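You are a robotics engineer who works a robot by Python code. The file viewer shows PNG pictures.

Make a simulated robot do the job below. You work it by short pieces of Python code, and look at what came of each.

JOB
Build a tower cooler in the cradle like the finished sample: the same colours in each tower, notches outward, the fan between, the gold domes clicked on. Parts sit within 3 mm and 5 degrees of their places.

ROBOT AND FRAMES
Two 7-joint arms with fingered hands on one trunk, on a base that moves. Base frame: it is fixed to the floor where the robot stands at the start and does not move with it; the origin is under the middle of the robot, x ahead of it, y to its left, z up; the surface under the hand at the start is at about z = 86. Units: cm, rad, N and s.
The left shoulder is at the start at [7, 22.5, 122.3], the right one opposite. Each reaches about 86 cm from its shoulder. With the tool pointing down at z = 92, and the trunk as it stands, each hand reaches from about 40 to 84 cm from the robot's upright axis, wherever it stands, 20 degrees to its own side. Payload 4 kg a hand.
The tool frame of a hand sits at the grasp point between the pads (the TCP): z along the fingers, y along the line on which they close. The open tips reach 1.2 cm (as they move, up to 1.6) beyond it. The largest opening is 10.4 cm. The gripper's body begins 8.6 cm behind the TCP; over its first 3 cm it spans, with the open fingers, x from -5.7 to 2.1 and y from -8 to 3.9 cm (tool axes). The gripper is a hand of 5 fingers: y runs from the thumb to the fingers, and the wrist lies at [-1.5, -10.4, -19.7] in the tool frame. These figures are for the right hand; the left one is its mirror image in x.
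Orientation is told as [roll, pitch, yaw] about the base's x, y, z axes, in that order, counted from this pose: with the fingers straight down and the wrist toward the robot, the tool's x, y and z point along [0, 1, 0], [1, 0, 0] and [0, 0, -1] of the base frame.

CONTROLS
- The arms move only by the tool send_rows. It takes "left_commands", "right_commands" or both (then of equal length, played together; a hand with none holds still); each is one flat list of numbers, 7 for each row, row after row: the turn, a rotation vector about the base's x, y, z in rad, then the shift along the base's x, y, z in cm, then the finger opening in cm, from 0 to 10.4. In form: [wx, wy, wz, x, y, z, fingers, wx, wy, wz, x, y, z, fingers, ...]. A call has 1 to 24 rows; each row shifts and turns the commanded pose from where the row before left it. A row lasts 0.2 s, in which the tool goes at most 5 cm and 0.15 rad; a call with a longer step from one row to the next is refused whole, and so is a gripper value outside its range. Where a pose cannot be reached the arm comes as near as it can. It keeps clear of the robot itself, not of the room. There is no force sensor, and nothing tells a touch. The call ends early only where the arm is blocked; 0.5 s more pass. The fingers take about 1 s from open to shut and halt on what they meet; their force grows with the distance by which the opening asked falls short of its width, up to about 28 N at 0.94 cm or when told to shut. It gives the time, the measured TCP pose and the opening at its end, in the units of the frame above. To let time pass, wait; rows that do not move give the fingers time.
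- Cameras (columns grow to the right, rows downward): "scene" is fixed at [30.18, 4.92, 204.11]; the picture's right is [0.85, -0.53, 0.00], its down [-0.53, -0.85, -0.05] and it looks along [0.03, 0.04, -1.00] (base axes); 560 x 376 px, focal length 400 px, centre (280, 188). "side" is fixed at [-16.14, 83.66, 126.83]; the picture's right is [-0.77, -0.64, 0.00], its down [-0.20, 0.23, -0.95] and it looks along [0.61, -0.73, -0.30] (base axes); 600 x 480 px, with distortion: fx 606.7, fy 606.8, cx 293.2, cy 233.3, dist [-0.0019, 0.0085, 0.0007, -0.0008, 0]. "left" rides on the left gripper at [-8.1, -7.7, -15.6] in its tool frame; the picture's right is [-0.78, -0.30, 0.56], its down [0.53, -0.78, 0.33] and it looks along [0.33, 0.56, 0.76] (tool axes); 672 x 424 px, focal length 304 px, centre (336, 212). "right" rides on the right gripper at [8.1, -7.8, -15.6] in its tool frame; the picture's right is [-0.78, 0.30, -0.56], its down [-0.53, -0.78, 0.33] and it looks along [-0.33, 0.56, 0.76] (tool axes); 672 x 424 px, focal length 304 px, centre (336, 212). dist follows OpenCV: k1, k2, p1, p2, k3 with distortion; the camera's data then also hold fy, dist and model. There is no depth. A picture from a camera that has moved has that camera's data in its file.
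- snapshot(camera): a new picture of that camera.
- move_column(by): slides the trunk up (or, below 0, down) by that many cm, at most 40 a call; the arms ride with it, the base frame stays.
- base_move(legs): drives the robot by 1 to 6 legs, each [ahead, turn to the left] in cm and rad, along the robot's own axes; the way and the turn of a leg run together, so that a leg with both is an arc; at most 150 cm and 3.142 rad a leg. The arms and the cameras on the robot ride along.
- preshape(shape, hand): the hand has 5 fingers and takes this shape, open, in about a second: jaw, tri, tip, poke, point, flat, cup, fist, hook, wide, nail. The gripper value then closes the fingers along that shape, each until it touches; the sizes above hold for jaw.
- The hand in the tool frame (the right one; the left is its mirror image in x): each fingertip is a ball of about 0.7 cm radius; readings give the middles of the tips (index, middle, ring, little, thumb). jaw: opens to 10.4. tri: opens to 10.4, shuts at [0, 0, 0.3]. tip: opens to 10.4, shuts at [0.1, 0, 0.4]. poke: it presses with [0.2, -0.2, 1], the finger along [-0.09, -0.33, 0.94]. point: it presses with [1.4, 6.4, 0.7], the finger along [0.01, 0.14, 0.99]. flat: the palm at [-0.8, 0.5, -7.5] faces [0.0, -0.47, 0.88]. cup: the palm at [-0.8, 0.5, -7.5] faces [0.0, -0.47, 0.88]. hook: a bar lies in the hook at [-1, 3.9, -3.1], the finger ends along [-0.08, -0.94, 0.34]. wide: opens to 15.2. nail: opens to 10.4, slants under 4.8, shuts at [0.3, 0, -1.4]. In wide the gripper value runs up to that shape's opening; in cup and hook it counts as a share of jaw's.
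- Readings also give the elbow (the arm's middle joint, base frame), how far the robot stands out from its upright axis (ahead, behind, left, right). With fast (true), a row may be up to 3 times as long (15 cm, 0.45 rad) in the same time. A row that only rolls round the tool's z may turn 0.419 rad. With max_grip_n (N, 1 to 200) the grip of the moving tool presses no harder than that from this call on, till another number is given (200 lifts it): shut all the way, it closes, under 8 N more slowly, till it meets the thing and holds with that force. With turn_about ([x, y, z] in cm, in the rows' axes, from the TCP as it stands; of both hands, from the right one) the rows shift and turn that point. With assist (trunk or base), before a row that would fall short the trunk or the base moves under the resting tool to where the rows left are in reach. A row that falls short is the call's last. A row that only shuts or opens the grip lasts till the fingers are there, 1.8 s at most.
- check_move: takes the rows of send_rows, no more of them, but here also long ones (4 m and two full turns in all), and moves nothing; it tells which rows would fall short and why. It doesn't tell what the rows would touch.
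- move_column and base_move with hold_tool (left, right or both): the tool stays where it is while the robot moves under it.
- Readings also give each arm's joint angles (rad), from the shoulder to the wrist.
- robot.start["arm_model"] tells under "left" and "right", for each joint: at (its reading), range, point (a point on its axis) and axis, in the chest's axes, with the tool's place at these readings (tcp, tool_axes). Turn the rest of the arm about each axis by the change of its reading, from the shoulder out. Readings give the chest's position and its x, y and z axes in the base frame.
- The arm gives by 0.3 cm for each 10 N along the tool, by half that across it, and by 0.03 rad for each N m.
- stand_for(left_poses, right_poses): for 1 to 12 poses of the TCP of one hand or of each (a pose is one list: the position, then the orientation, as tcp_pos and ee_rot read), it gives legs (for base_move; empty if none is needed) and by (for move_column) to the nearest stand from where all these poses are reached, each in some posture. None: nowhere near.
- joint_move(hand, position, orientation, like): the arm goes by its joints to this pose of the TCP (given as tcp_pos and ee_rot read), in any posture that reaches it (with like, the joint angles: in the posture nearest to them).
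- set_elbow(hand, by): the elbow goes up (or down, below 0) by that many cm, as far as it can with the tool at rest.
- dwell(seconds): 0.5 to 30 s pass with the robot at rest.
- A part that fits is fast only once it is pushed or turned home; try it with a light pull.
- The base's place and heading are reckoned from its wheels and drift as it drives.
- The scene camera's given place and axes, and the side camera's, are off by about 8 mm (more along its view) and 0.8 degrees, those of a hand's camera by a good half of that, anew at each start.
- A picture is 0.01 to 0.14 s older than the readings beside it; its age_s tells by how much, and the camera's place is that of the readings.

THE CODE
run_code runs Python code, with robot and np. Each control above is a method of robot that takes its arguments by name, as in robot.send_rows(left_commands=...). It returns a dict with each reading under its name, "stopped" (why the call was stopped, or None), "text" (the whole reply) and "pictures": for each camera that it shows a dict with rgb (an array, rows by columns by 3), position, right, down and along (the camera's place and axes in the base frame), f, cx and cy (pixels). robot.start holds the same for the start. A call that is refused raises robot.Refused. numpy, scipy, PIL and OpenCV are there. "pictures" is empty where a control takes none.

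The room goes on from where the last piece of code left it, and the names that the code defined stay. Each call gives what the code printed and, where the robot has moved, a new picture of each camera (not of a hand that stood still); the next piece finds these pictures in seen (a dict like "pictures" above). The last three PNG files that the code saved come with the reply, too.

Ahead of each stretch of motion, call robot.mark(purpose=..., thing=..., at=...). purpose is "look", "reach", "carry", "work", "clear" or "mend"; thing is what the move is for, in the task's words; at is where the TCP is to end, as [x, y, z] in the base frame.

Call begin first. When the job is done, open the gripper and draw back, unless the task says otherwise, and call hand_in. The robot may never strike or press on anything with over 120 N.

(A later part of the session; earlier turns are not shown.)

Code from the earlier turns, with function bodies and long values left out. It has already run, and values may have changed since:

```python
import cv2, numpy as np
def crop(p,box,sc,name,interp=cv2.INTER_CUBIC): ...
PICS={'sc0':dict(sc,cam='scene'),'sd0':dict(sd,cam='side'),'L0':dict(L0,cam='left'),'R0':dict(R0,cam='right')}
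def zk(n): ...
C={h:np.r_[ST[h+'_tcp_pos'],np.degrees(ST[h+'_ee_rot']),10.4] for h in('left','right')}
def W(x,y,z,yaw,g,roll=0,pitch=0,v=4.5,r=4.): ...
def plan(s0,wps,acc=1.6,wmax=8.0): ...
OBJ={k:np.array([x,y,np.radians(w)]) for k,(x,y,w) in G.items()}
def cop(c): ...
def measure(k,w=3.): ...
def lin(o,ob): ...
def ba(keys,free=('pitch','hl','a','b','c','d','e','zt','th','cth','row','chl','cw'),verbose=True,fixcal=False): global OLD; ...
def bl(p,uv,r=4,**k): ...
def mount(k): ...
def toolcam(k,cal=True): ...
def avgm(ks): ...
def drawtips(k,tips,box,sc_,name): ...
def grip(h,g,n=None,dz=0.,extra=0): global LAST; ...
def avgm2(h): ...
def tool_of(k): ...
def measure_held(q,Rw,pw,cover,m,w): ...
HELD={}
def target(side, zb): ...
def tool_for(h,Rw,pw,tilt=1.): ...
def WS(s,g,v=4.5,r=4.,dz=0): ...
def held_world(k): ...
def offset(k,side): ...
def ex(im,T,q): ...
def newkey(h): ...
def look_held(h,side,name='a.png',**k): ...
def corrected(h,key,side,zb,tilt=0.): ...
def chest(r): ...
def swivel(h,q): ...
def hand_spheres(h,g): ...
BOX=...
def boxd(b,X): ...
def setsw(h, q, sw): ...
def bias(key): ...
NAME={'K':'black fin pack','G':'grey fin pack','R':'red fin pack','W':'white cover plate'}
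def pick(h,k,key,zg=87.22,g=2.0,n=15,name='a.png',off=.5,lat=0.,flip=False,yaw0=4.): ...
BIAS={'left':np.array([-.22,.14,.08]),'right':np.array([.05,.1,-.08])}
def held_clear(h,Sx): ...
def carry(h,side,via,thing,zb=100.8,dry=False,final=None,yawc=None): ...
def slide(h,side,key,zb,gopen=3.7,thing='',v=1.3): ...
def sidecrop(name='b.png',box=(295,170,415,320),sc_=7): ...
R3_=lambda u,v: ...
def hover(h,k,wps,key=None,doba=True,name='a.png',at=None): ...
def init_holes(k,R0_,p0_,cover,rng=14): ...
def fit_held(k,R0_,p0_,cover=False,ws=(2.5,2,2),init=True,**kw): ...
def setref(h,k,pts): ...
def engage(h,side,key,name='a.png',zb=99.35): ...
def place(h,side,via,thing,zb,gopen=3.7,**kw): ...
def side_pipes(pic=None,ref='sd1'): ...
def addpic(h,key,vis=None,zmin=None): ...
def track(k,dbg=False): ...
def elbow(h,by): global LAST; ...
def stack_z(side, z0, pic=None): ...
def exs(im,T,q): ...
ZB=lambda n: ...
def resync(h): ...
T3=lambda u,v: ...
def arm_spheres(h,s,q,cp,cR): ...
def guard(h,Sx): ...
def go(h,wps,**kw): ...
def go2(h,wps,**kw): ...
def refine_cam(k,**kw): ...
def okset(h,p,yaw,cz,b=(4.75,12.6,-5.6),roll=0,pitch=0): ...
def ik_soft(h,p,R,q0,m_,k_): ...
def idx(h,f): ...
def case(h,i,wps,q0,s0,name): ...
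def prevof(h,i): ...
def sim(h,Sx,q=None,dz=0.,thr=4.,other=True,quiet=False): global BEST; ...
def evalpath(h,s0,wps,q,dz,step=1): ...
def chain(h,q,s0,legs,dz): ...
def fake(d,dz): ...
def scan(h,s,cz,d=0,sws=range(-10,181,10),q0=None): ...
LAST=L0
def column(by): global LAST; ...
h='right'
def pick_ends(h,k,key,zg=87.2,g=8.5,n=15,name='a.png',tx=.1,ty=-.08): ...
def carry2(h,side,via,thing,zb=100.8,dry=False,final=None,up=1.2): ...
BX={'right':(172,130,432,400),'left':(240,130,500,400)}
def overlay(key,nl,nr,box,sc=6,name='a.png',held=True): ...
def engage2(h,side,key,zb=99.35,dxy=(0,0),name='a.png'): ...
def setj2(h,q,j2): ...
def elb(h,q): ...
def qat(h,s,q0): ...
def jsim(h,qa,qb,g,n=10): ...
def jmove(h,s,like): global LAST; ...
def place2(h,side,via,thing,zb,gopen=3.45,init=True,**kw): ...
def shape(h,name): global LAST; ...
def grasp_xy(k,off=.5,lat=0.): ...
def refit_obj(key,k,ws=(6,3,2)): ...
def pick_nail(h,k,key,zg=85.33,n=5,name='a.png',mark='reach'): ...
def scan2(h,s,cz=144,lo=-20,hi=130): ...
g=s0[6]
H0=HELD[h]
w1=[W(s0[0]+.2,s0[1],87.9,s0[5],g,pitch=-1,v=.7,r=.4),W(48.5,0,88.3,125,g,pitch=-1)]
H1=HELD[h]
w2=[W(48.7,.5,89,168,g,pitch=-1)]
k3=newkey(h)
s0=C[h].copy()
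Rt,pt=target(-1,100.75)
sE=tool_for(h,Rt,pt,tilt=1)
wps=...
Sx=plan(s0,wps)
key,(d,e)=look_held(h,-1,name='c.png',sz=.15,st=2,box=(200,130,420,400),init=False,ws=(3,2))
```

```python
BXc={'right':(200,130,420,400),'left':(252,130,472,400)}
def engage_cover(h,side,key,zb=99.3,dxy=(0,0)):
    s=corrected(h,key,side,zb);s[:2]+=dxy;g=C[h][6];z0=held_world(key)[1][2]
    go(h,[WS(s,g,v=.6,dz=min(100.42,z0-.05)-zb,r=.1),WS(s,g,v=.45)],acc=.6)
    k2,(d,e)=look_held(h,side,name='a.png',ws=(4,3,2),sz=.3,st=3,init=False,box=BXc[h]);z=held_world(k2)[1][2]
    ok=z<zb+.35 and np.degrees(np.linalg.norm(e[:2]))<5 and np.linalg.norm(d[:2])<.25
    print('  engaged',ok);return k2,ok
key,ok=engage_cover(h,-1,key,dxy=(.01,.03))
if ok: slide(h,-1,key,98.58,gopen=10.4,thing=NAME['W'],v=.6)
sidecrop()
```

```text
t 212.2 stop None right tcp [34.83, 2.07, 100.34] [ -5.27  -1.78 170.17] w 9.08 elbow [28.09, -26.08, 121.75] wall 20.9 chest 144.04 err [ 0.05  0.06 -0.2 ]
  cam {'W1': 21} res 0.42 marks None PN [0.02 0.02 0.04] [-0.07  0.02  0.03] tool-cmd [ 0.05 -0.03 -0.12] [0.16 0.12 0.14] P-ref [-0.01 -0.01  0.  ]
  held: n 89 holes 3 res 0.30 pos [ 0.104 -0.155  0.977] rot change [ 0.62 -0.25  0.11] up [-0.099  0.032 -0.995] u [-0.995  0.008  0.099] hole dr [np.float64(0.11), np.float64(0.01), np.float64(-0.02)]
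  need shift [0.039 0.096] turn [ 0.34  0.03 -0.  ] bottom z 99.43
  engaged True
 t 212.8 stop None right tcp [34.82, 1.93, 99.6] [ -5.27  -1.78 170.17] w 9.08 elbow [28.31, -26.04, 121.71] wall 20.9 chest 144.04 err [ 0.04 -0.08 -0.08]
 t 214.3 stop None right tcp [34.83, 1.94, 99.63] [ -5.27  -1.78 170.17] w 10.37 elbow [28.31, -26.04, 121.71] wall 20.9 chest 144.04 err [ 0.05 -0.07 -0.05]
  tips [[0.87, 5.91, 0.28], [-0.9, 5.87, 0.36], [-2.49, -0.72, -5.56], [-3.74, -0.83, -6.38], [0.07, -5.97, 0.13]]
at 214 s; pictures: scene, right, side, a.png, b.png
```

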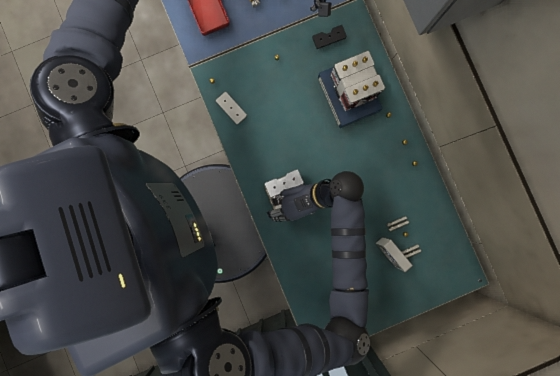

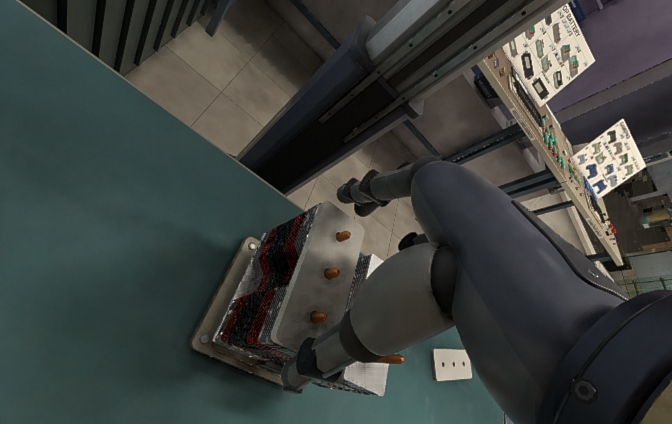

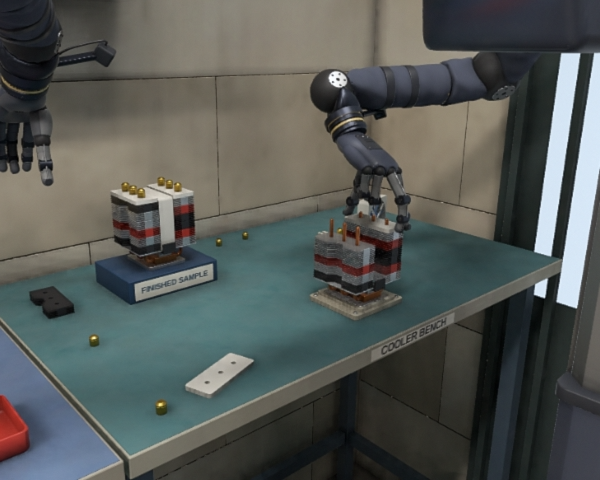

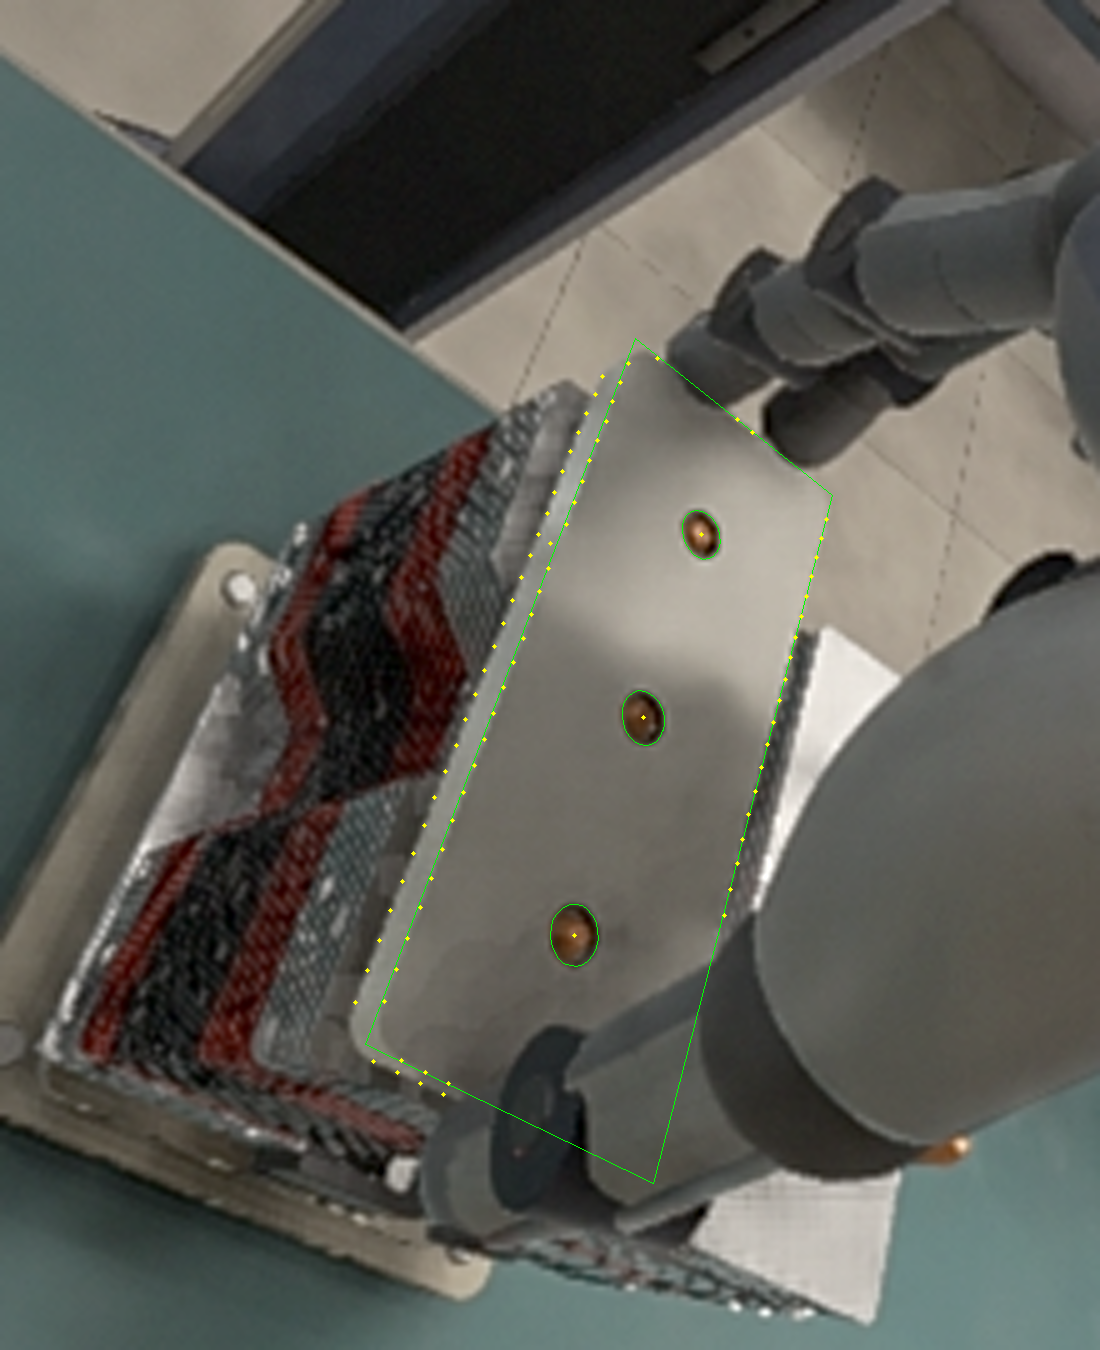

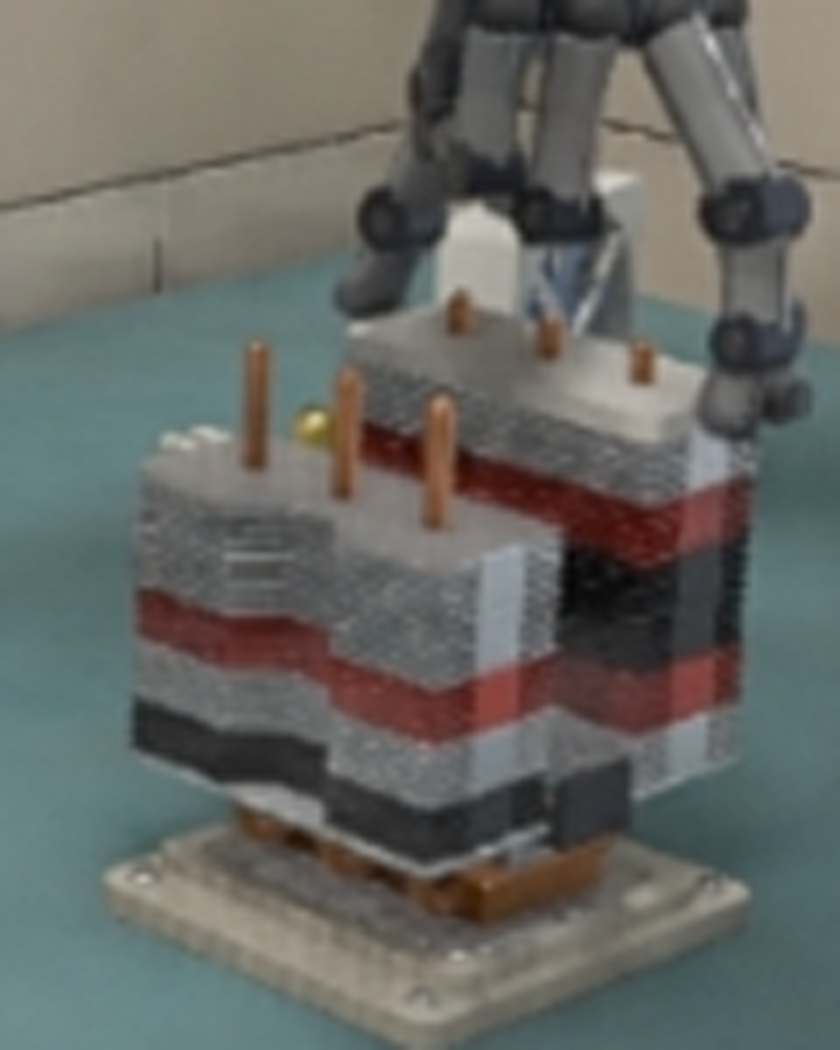

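```python
s0=C[h].copy();q=np.array(LAST['right_joint angles']);print(BOX['fan'],swivel(h,q))
fx,fy=BOX['fan'][0][:2];up=W(s0[0],s0[1],102.8,s0[5],10.4,roll=s0[3],pitch=s0[4],v=3,r=2)
for via in([W(46,-10,102,135,10.4)],[W(47,-8,102,110,10.4)],[W(50,-12,101,150,10.4)]):
    qq=chain(h,q,s0,[('fan',[up]+via+[W(fx,fy,99,97,10.4)]),('down',[W(fx,fy,95,97,10.4)]),('carry',[W(fx,fy,100,97,9),W(48,-8,108,140,9),W(35.55,5.44,109.8,170.4,9),W(35.55,5.44,99,170.4,9)])],0)
_=scan2(h,[fx,fy,95,0,0,97,10])
```

```text
((np.float64(51.63361958748717), np.float64(-24.333933752975526), 90.5), (1.27, 4.65, 4.65), np.float64(7.032059765421309)) 61.592781113983996
   fan 13 {'wall': 1.29, 'torso': 19.73, 'j4': 0.75, 'j6': 0.28, 'j2': 0.48, 'obs': 12.7, 'err': 0.0, 'jo': 1.08} sw 72
   down 3 {'wall': 1.66, 'torso': 24.2, 'j4': 1.46, 'j6': 0.59, 'j2': 0.72, 'obs': 11.93, 'err': 0.0, 'jo': 1.14} sw 72
   carry 17 {'wall': 1.16, 'torso': 19.21, 'j4': 0.72, 'j6': 0.24, 'j2': 0.35, 'obs': 11.2, 'err': 0.0, 'jo': 1.13} sw 66
   fan 15 {'wall': 1.24, 'torso': 19.73, 'j4': 0.74, 'j6': 0.29, 'j2': 0.48, 'obs': 12.68, 'err': 0.0, 'jo': 1.08} sw 71
   down 3 {'wall': 1.79, 'torso': 24.06, 'j4': 1.46, 'j6': 0.58, 'j2': 0.72, 'obs': 11.93, 'err': 0.0, 'jo': 1.14} sw 71
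   carry 17 {'wall': 1.29, 'torso': 19.18, 'j4': 0.72, 'j6': 0.24, 'j2': 0.35, 'obs': 11.2, 'err': 0.0, 'jo': 1.13} sw 66
   fan 15 {'wall': 0.97, 'torso': 19.73, 'j4': 0.76, 'j6': 0.26, 'j2': 0.48, 'obs': 12.68, 'err': 0.0, 'jo': 0.88} sw 75
   down 3 {'wall': 1.34, 'torso': 24.59, 'j4': 1.46, 'j6': 0.62, 'j2': 0.74, 'obs': 11.93, 'err': 0.0, 'jo': 1.1} sw 75
   carry 17 {'wall': 0.82, 'torso': 19.31, 'j4': 0.72, 'j6': 0.26, 'j2': 0.35, 'obs': 11.2, 'err': 0.0, 'jo': 1.1} sw 66
    -15 [ 0.6   0.13  0.53  0.94  0.31 -1.94 -2.21] wall 13 torso 15
    0 [ 0.55  0.24  0.28  0.94  0.61 -1.88 -2.08] wall 13 torso 16
    15 [ 0.53  0.36  0.04  0.94  0.87 -1.79 -1.98] wall 12 torso 17
    30 [ 0.54  0.48 -0.21  0.94  1.13 -1.69 -1.91] wall 9 torso 19
    45 [ 0.59  0.6  -0.51  0.94  1.4  -1.55 -1.87] wall 6 torso 22
    60 [ 0.65  0.66 -0.69  0.94  1.54 -1.48 -1.86] wall 4 torso 23
    75 [ 0.77  0.75 -1.03  0.94  1.8  -1.34 -1.87] wall 3 torso 25
    90 [ 0.87  0.78 -1.25  0.94  1.96 -1.26 -1.9 ] wall 2 torso 26
    105 [ 0.99  0.8  -1.51  0.94  2.15 -1.18 -1.95] wall 2 torso 27
    120 [ 1.18  0.78 -1.93  0.94  2.47 -1.08 -2.05] wall 2 torso 28
at 214 s; pictures: none, as the robot has not moved
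```

```python
BOX['plates']=((35.55,5.45,91),(4.95,5.55,8.1),-9.6)
qa=qat(h,np.r_[s0[:2],103,s0[3:]],q);sF=np.array([fx,fy,100,0,0,97,10.4]);qb=setsw(h,qat(h,sF,qq),38);print(qb.round(2));jsim(h,qa,qb,10.4,10)
chain(h,qb,sF,[('down',[W(fx,fy,95,97,10.4)]),('carry',[W(fx,fy,100,97,9),W(48,-8,108,140,9),W(35.55,5.44,109.8,170.4,9),W(35.55,5.44,99,170.4,9)])],0)
```

```text
[ 0.54  0.55 -0.24  1.11  1.22 -1.75 -1.77]
   [ 34.8   2.  103.   -5.2  -1.6 169.9] elbow [ 29. -26. 123.] {'cooler': 2.6, 'plates': 2.7}
   [ 38.3   0.8 103.   -5.2   0.1 162.6] elbow [ 28. -27. 122.] {'cooler': 1.6, 'plates': 2.7}
   [ 41.5  -0.8 102.9  -5.3   1.4 155.2] elbow [ 28. -27. 122.] {'cooler': 1.5, 'plates': 2.5}
   [ 44.4  -3.  102.9  -5.3   2.3 147.8] elbow [ 28. -27. 122.] {'cooler': 2.0, 'plates': 2.4}
   [ 46.9  -5.5 102.8  -5.2   2.8 140.4] elbow [ 27. -27. 122.] {'cooler': 4.8, 'plates': 3.4}
   [ 48.9  -8.3 102.6  -5.    2.9 133. ] elbow [ 27. -28. 122.] {}
   [ 50.4 -11.4 102.4  -4.6   2.8 125.6] elbow [ 26. -28. 121.] {}
   [ 51.5 -14.6 102.   -3.9   2.4 118.3] elbow [ 26. -28. 121.] {}
   [ 52.  -17.9 101.4  -2.9   1.7 111.1] elbow [ 25. -28. 121.] {'fan': 5.5}
   [ 52.1 -21.2 100.8  -1.6   0.9 104. ] elbow [ 24. -29. 121.] {'fan': 4.6}
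   [ 51.6 -24.3 100.   -0.    0.   97. ] elbow [ 24. -29. 121.] {'fan': 3.9}
   down 4 {'wall': 6.84, 'torso': 19.85, 'j4': 1.42, 'j6': 0.27, 'j2': 0.51, 'obs': 11.93, 'err': 0.0, 'jo': 1.11} sw 39
   carry 17 {'wall': 6.81, 'torso': 18.73, 'j4': 0.72, 'j6': 0.1, 'j2': 0.35, 'obs': 11.2, 'err': 0.0, 'jo': 1.13} sw 63
at 214 s; pictures: none, as the robot has not moved
```

```python
go(h,[W(s0[0],s0[1],103.3,s0[5],10.4,roll=s0[3],pitch=s0[4],v=3)])
kcov=newkey(h);ZM=99.1;addpic(h,kcov);refine_cam(kcov);overlay(kcov,5,7,(180,170,400,400),6,'b.png')
robot.mark(purpose='reach',thing='fan',at=[float(fx),float(fy),94.9])
r=jmove(h,sF,qb)
kfan=newkey(h);addpic(h,kfan);crop(PICS[kfan],(160,130,460,424),5,'a.png')
```

```text
t 215.4 stop None right tcp [34.9, 1.91, 103.14] [ -5.16  -1.78 170.11] w 10.38 elbow [28.68, -26.6, 122.93] wall 20.4 chest 144.03 err [ 0.12 -0.1  -0.16]
  cam {'W1': 19} res 0.32 marks None PN [ 0.   -0.03 -0.05] [0.11 0.01 0.01] tool-cmd [ 0.1  -0.02 -0.21] [0.1  0.07 0.15] P-ref [0. 0. 0.]
 t 217.7 stop None right tcp [51.78, -24.47, 100.08] [-0.11 -0.17 96.89] w 10.39 elbow [24.06, -28.8, 120.75] wall 17.6 chest 144.16 err [ 0.15 -0.14  0.08]
  q [0.534, 0.555, -0.239, 1.108, 1.229, -1.749, -1.778]
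at 218 s; pictures: scene, right, side, b.png, a.png
```

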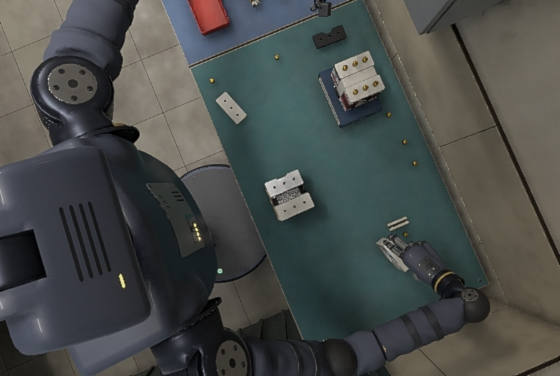

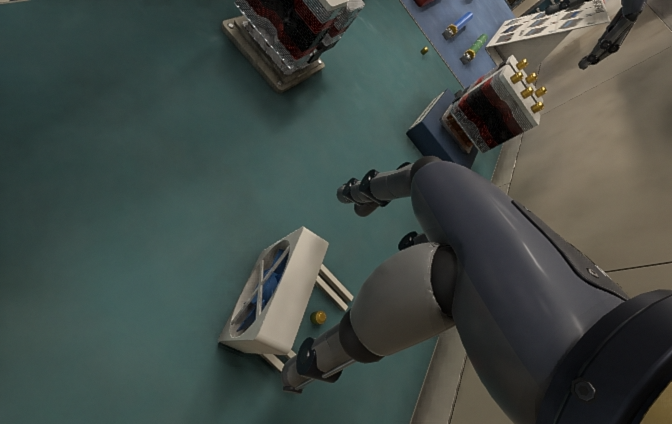

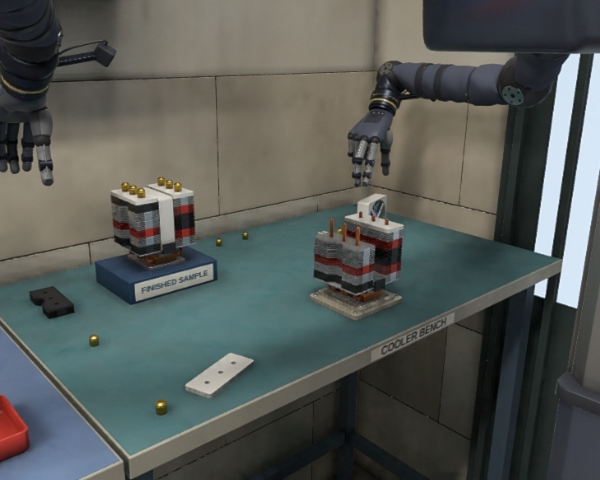

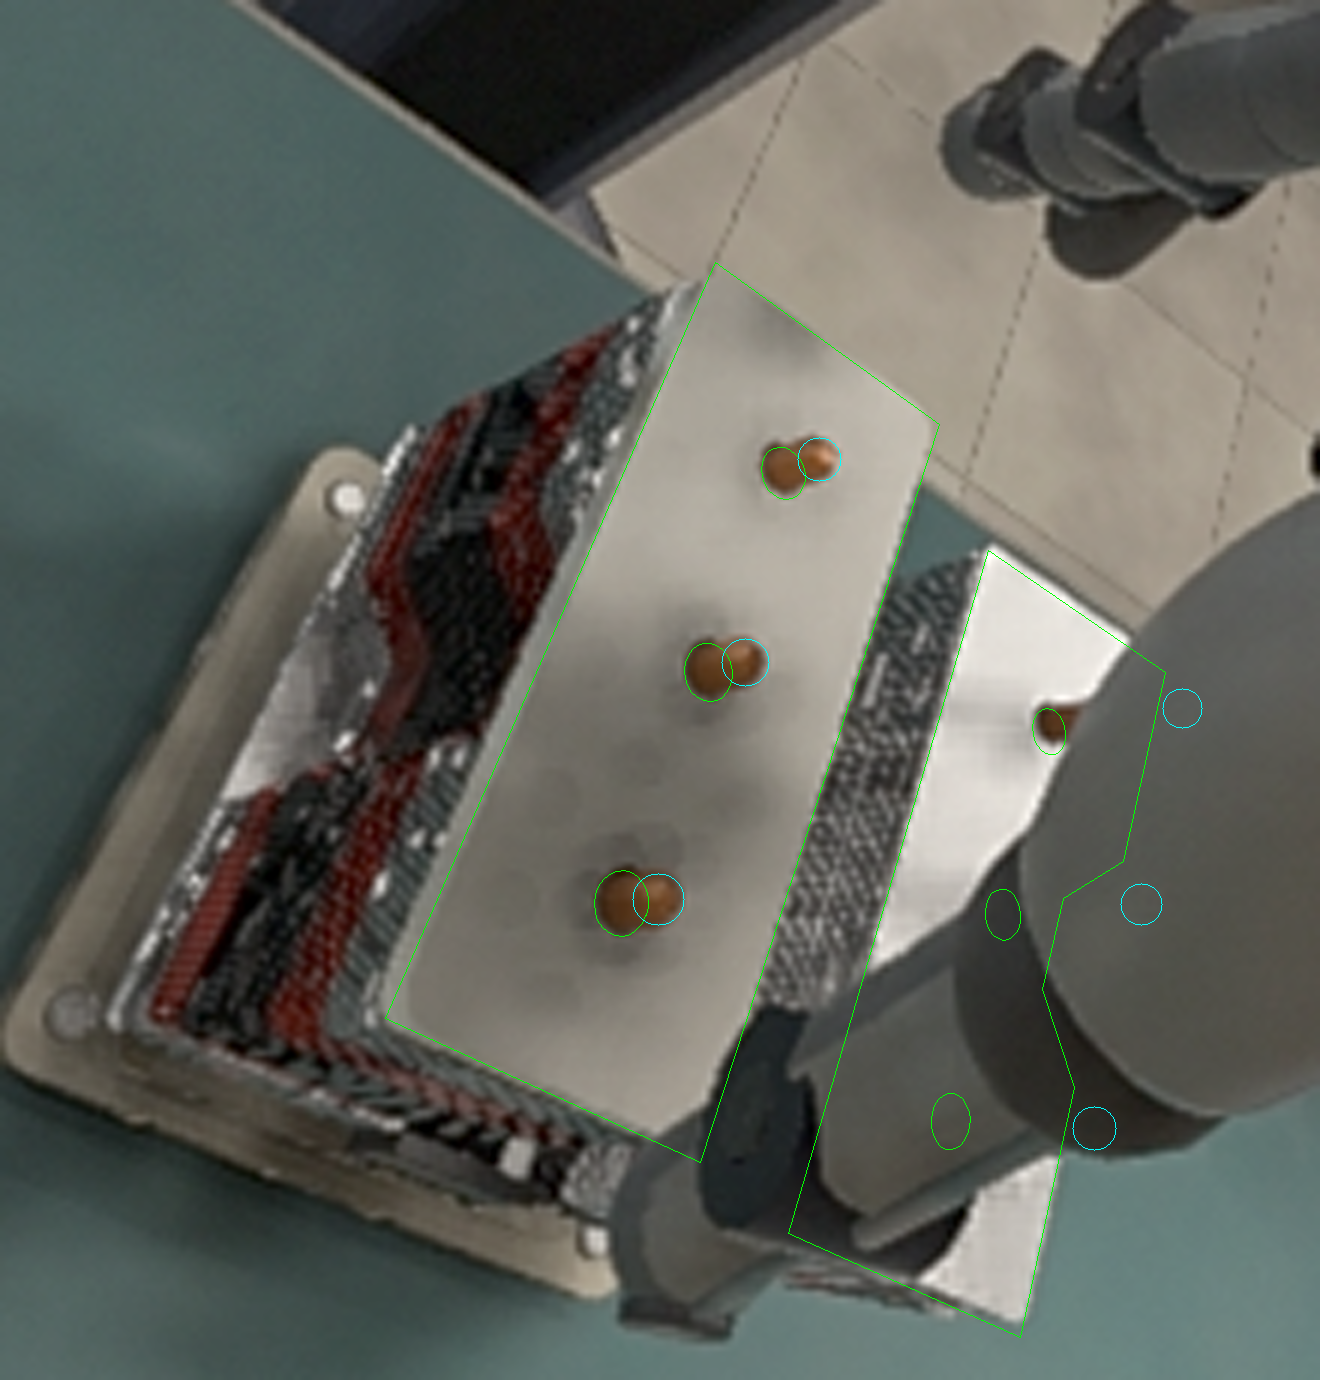

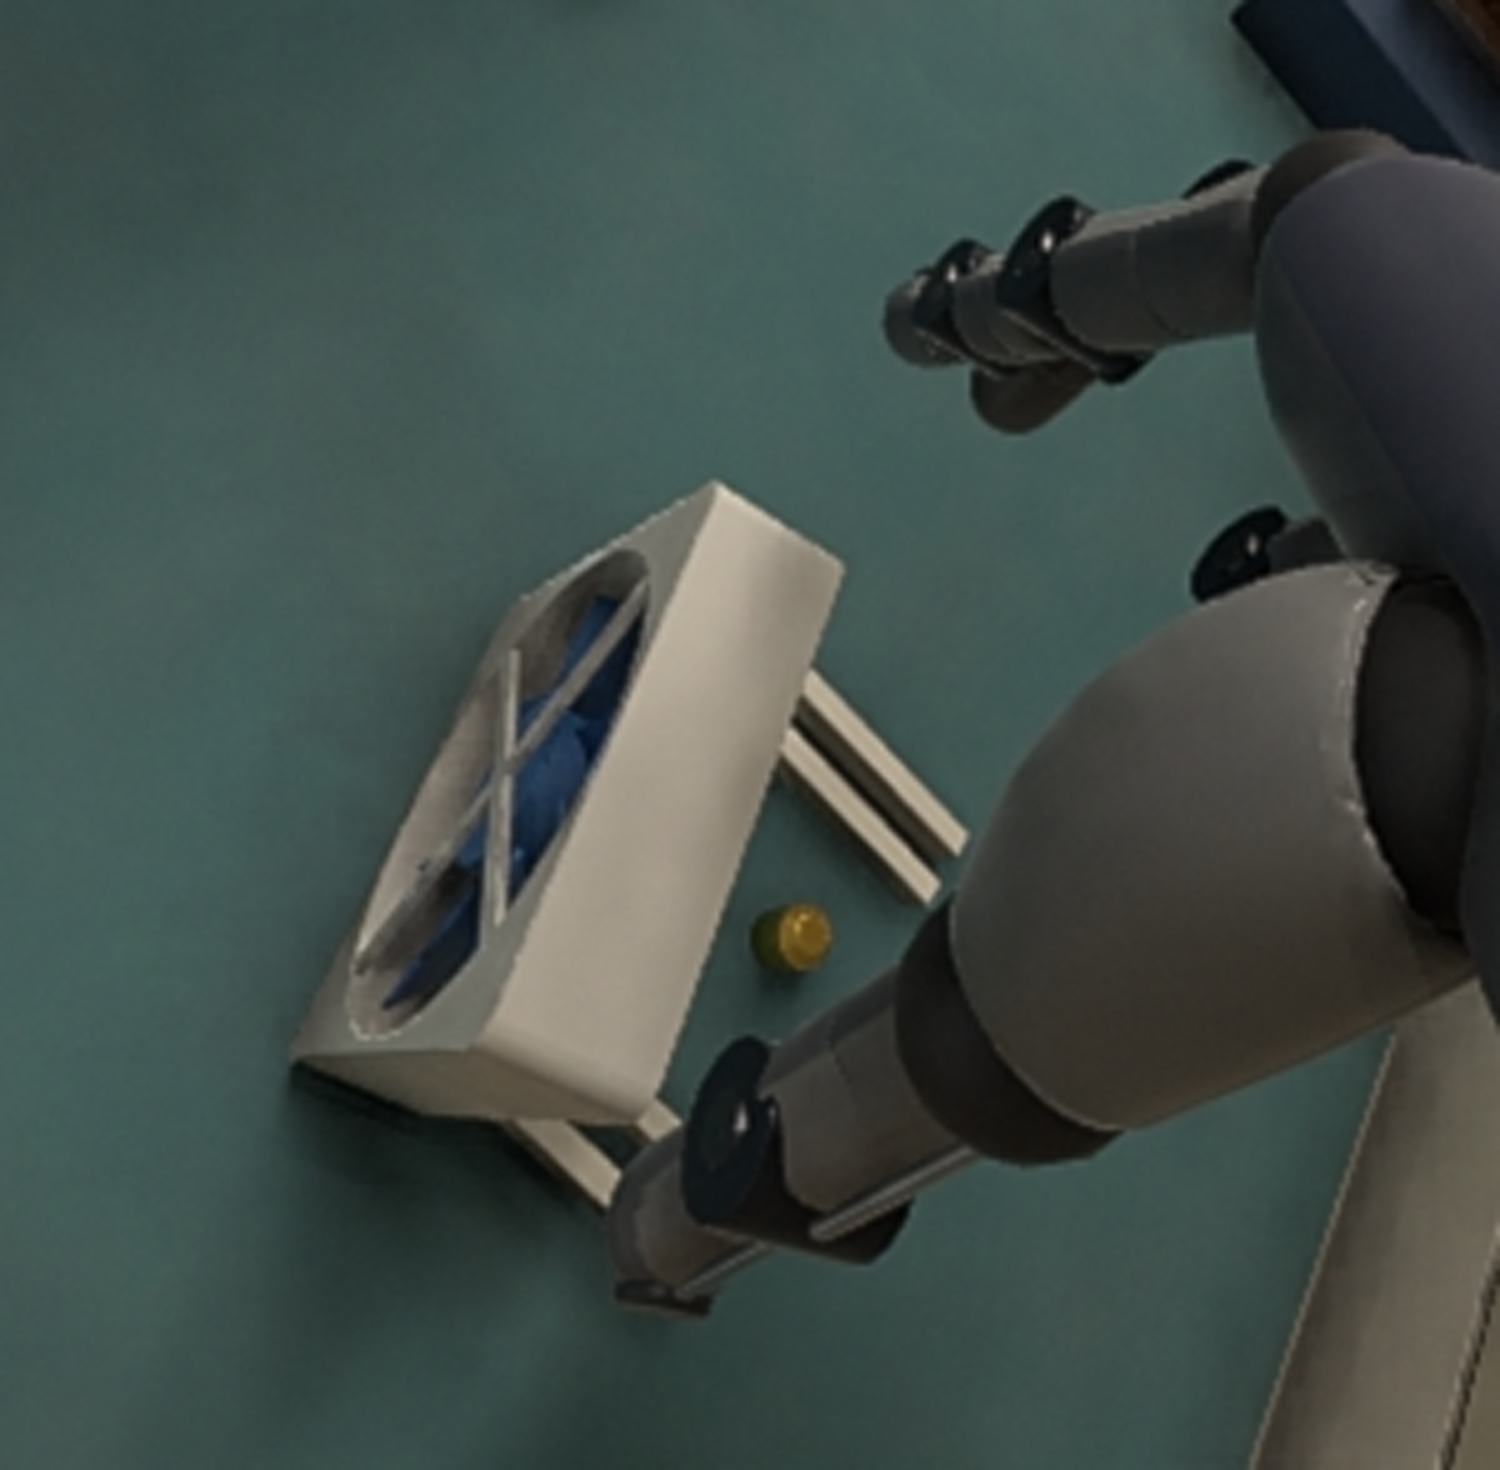

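```python
h='left';o=OBJ['K1'];s0=C[h].copy();print(o,np.degrees(o[2]),s0)
yw=np.degrees(o[2])+90
wps=[W(o[0]+.05,o[1]+.05,94,yw,10.4,r=2.5),W(o[0]+.05,o[1]+.05,91,yw,10.4,v=2)]
sim(h,plan(s0,wps+[W(o[0],o[1],87.2,yw,10.4)]))
key=hover(h,'K1',wps,doba=False);print(bias(key),LAST['left_fingertips'])
```

```text
[71.576 39.153 -1.766] -101.17862104669015 [ 70.576  39.653 107.86    0.      0.    -11.179  10.4  ]
  sim left 8 rows ikerr 0.001 sw 97 elbow [ 38.  48. 126.] q2 0.57 near limits {} {'sample/cam': (2.0, 8), 'table/hand': (0.1, 8)}
 t 219.5 stop None left tcp [71.83, 39.5, 91.19] [  0.4   -0.17 -11.23] w 10.03 elbow [36.99, 51.27, 127.58] wall 98.7 chest 144.21 err [0.2  0.3  0.19]
  cam {'K1': 44} res 0.39 marks None PN [ 0.01 -0.01  0.04] [-0.07  0.01  0.07] tool-cmd [0.28 0.27 0.29] [ 0.28 -0.39 -0.17] P-ref [0. 0. 0.]
(array([0.285, 0.265, 0.287]), array([ 0.281, -0.386, -0.171])) [[-0.75, 5.87, 0.28], [1.03, 5.86, 0.44], [2.77, 5.99, 0.05], [4.21, 5.69, -1.9], [0.08, -5.86, 0.25]]
at 220 s; pictures: scene, left, side, a.png
```

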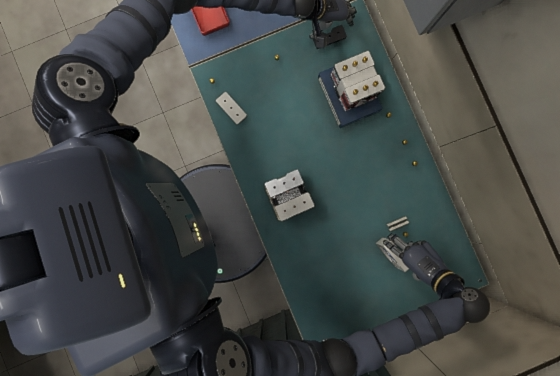

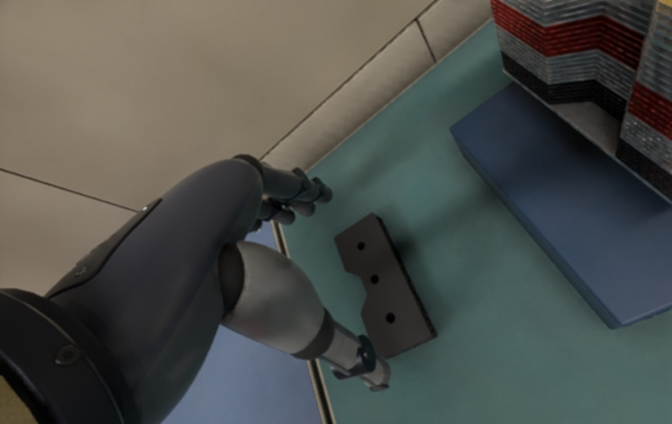

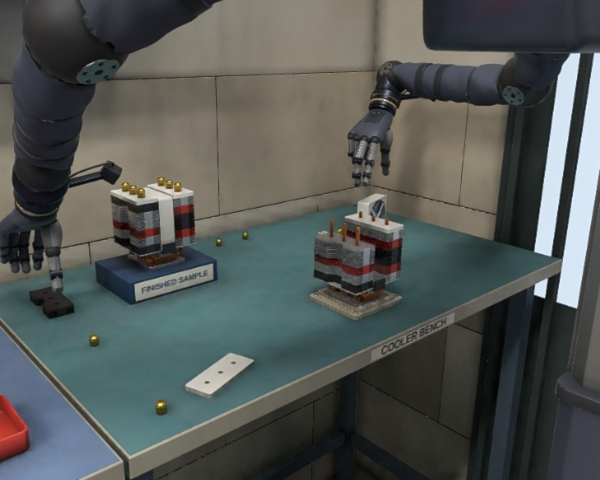

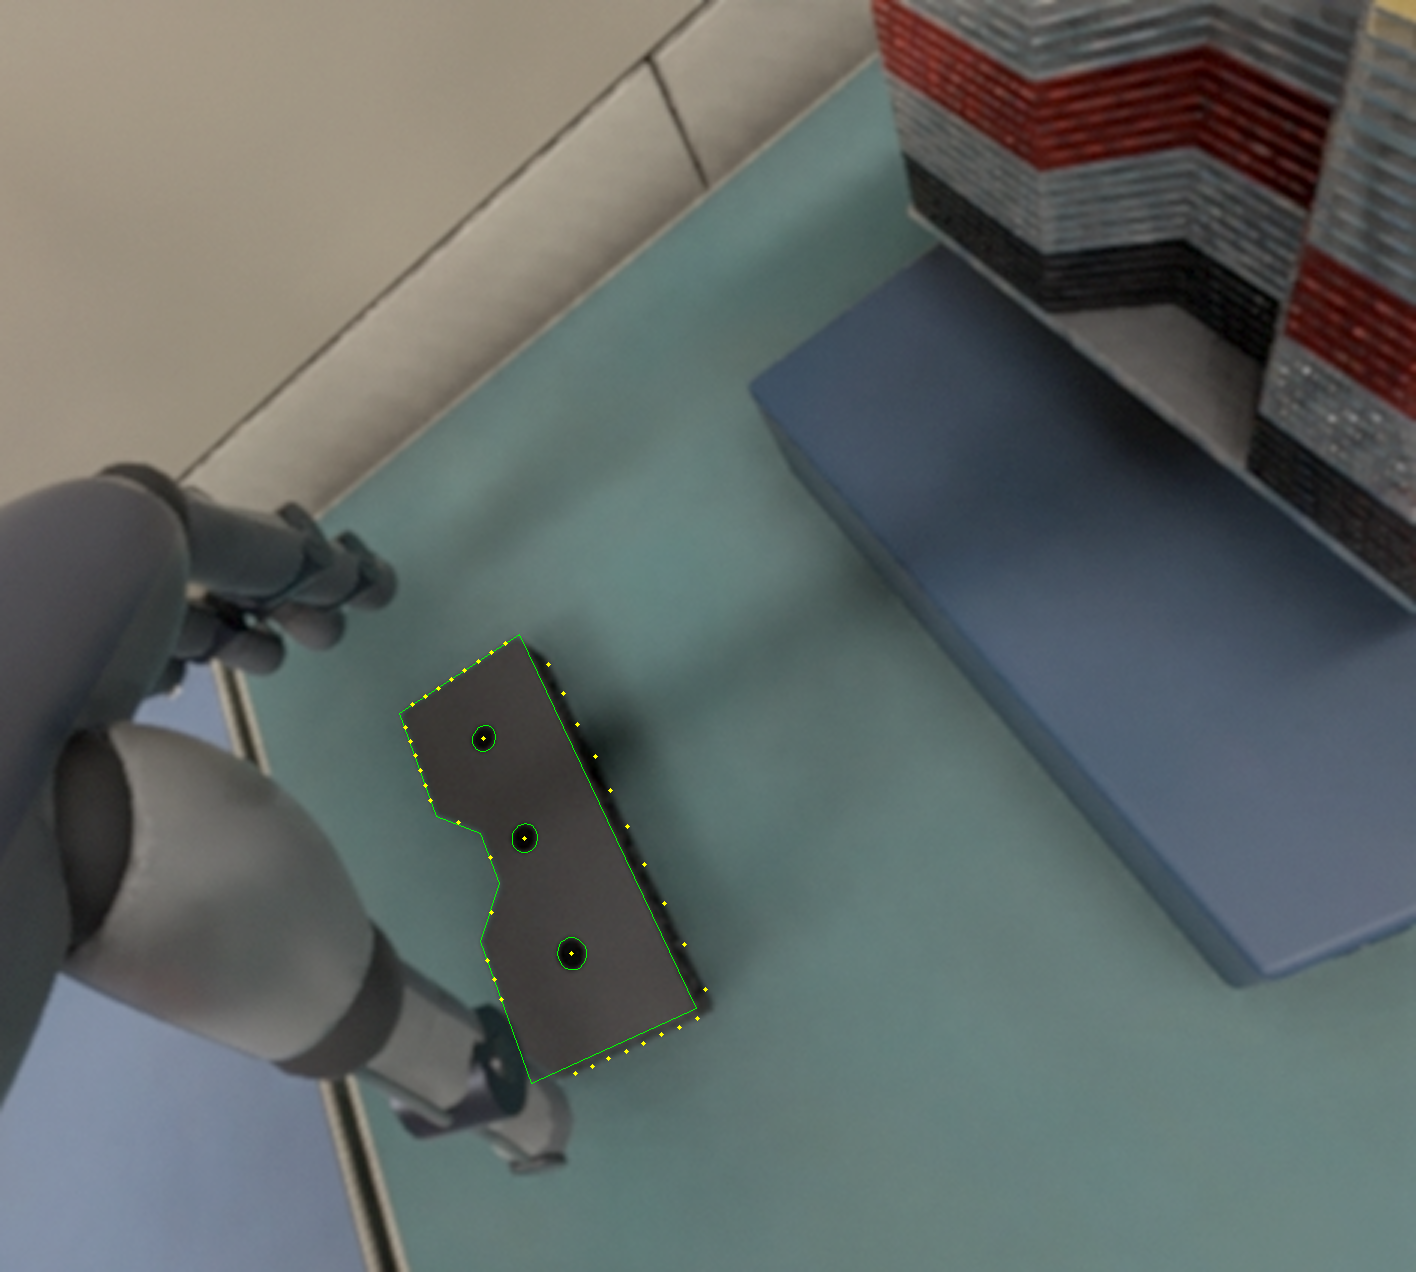

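```python
k2=pick_ends(h,'K1',key,zg=87.2,ty=0.)
g=C[h][6];s0=C[h].copy();BIAS['left']=np.array([0.1,0.1,0.])
for via in([W(s0[0]-.3,s0[1]+.3,92,s0[5],g,v=2.5,r=3),W(50,33,101,-11,g,r=7)],[W(s0[0]-.3,s0[1]+.3,92,s0[5],g,v=2.5,r=3),W(52,30,103,-11,g,r=7)]):
    carry2(h,1,via,NAME['K'],dry=True)
```

```text
t 221.8 stop None left tcp [71.65, 39.03, 87.25] [  0.52  -0.17 -11.23] w 9.32 elbow [37.45, 48.28, 125.87] wall 95.8 chest 144.21 err [0.34 0.04 0.34]
  tips [[-0.61, 5.22, 0.37], [1.09, 5.24, 0.4], [2.69, 4.72, 0.07], [4.31, 4.79, -1.49], [0.14, -5.33, 0.27]]
  cam {} res -1.00 marks None PN [0. 0. 0.] [0. 0. 0.] tool-cmd [0.31 0.1  0.3 ] [ 0.48 -0.29 -0.31] P-ref [0. 0. 0.]
  expect [ 0.041 -0.059  1.306]
  held: n 80 holes 3 res 0.34 pos [ 0.001 -0.027  1.343] rot change [-0.24  0.32  0.57] up [ 0.004 -0.001 -1.   ] u [-1.    -0.008 -0.004] hole dr [np.float64(-0.17), np.float64(-0.22), np.float64(-0.23)]
  sim left 18 rows ikerr 0.001 sw 40 elbow [ 29.  42. 116.] q2 0.35 near limits {} {'table/hand': (0.2, 1), 'sample/cam': (1.9, 1), 'cooler/hand': (1.6, 18), 'plates/hand': (1.9, 18)}
  load clearance {'plates': (1.7, 18), 'cooler': (0.6, 18)}
   {'wall': 42.2, 'torso': 7.69, 'j4': 0.26, 'j6': 0.23, 'j2': 0.35, 'obs': 1.96, 'err': 0.0, 'jo': 1.06} [ 36.05   8.66 102.14   0.     0.    -9.02]
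  sim left 18 rows ikerr 0.001 sw 43 elbow [ 31.  42. 117.] q2 0.35 near limits {} {'table/hand': (0.2, 1), 'sample/cam': (1.9, 1), 'sample/hand': (1.7, 7), 'sample/palm': (3.4, 6), 'cooler/hand': (1.6, 18), 'plates/hand': (1.9, 18)}
  load clearance {'sample': (1.9, 7), 'cooler': (0.6, 18), 'plates': (1.7, 18)}
   {'wall': 42.2, 'torso': 7.7, 'j4': 0.27, 'j6': 0.23, 'j2': 0.35, 'obs': 1.96, 'err': 0.0, 'jo': 1.02} [ 36.05   8.66 102.14   0.     0.    -9.02]
at 222 s; pictures: scene, left, side, a.png
```

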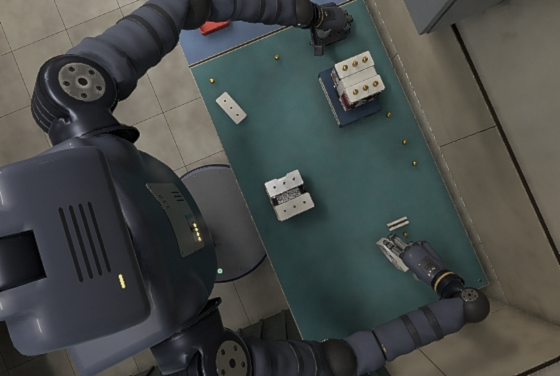

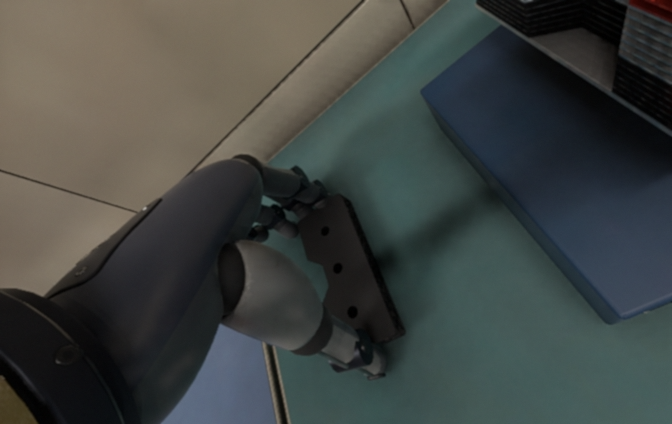

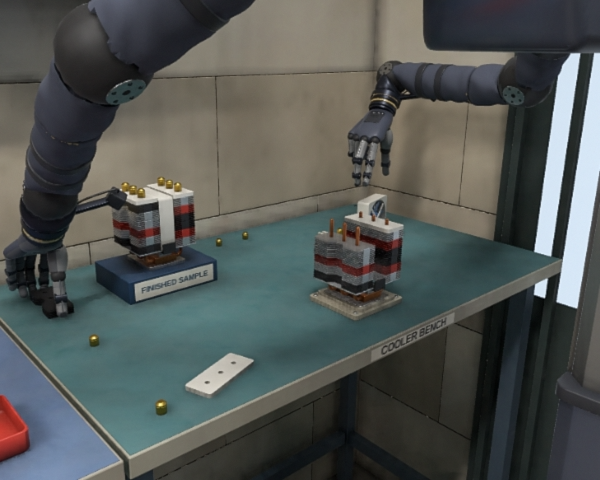

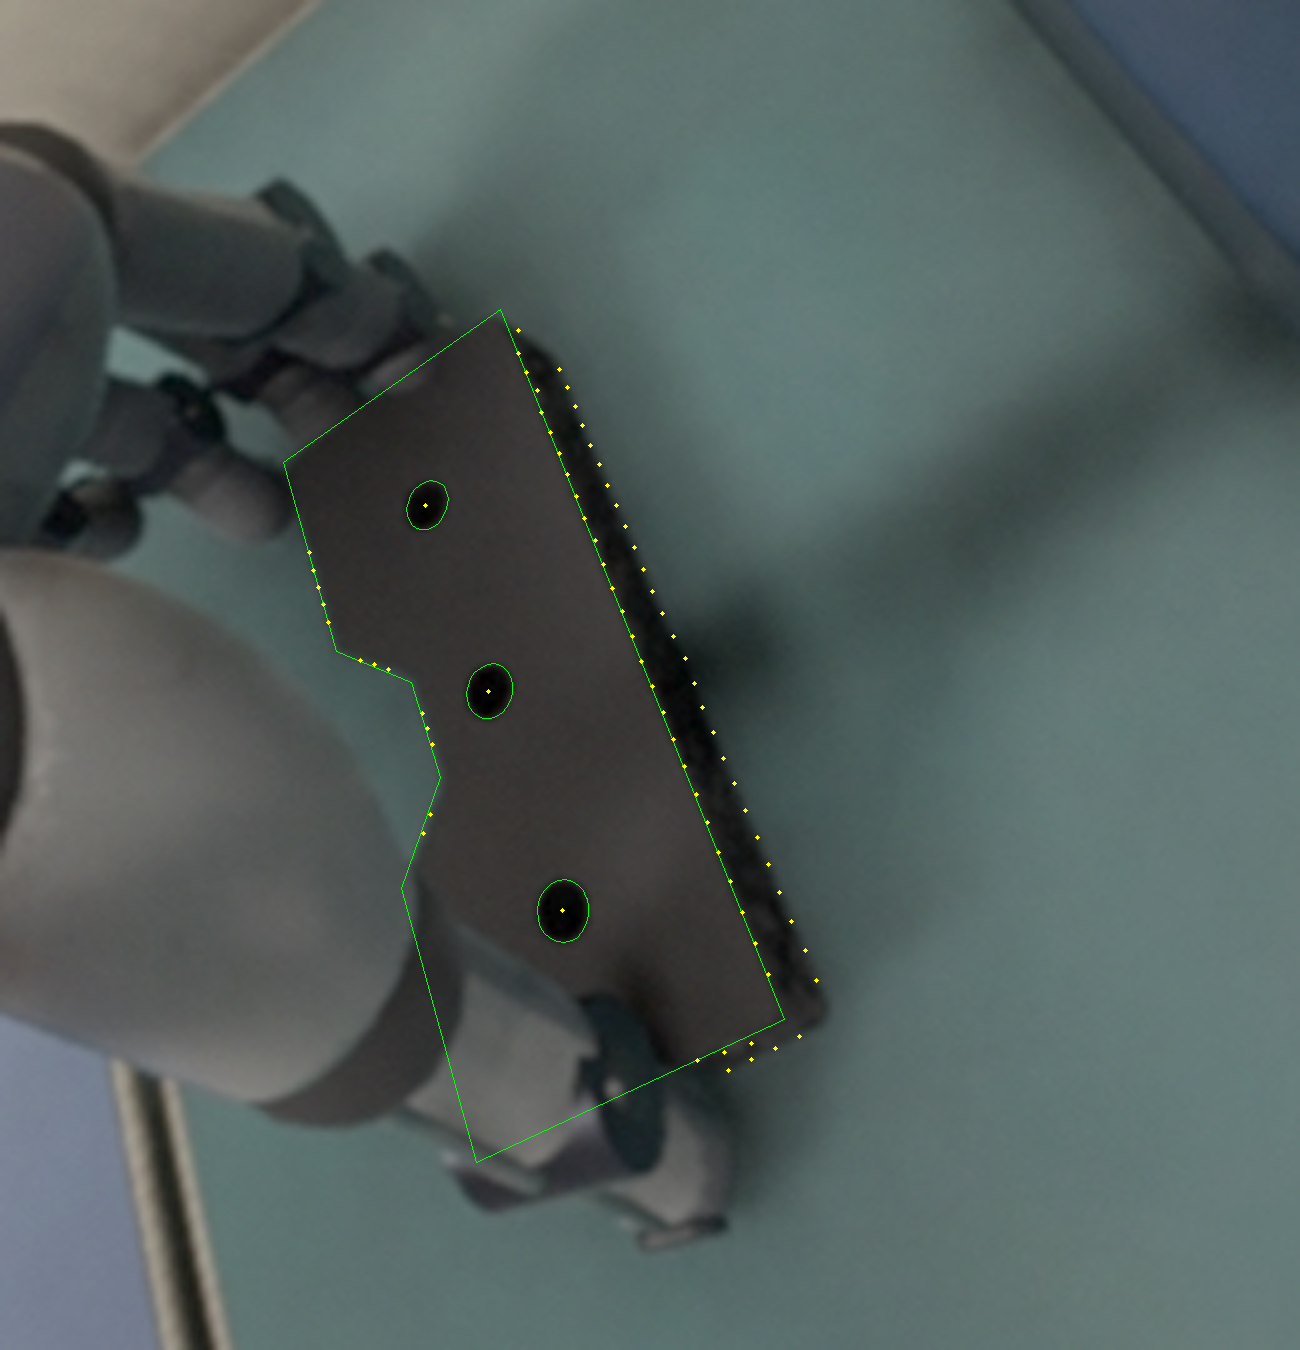

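```python
carry2(h,1,[W(s0[0]-.3,s0[1]+.3,92,s0[5],g,v=2.5,r=3),W(49,33,101,-11,g,r=7)],NAME['K'],final=98.5)
print(LAST['left_joint angles'])
ZM=99.1
key,(d,e)=look_held(h,1,name='c.png',sz=.1,init=False,ws=(4,2.5,2),box=BX[h]);overlay(key,5,7,(270,170,510,420),5);sidecrop()
```

```text
sim left 18 rows ikerr 0.001 sw 40 elbow [ 29.  42. 116.] q2 0.35 near limits {} {'table/hand': (0.2, 1), 'sample/cam': (1.9, 1), 'plates/hand': (1.9, 18), 'cooler/hand': (1.6, 18)}
  load clearance {'plates': (1.7, 18), 'cooler': (0.6, 18)}
   {'wall': 42.2, 'torso': 7.69, 'j4': 0.25, 'j6': 0.23, 'j2': 0.35, 'obs': 1.97, 'err': 0.0, 'jo': 1.07} [ 36.05   8.66 102.14   0.     0.    -9.02]
 t 225.9 stop None left tcp [35.93, 8.61, 102.26] [ 0.17 -0.4  -9.34] w 9.27 elbow [29.96, 41.78, 116.12] wall 88.2 chest 144.12 err [-0.12 -0.05  0.12]
[0.499, 0.342, -1.508, 2.157, -0.131, -1.77, 1.424]
  cam {} res -1.00 marks None PN [0. 0. 0.] [0. 0. 0.] tool-cmd [0.16 0.01 0.19] [ 0.25 -0.36 -0.3 ] P-ref [0. 0. 0.]
  held: n 74 holes 3 res 0.62 pos [ 0.017 -0.006  1.469] rot change [-0.32 -0.08  0.14] up [ 0.005 -0.006 -1.   ] u [-1.    -0.01  -0.005] hole dr [np.float64(0.21), np.float64(-0.21), np.float64(-0.18)]
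  need shift [-0.091  0.074] turn [0.1  0.67 0.44] bottom z 100.87
at 226 s; pictures: scene, left, side, c.png, a.png, b.png
```

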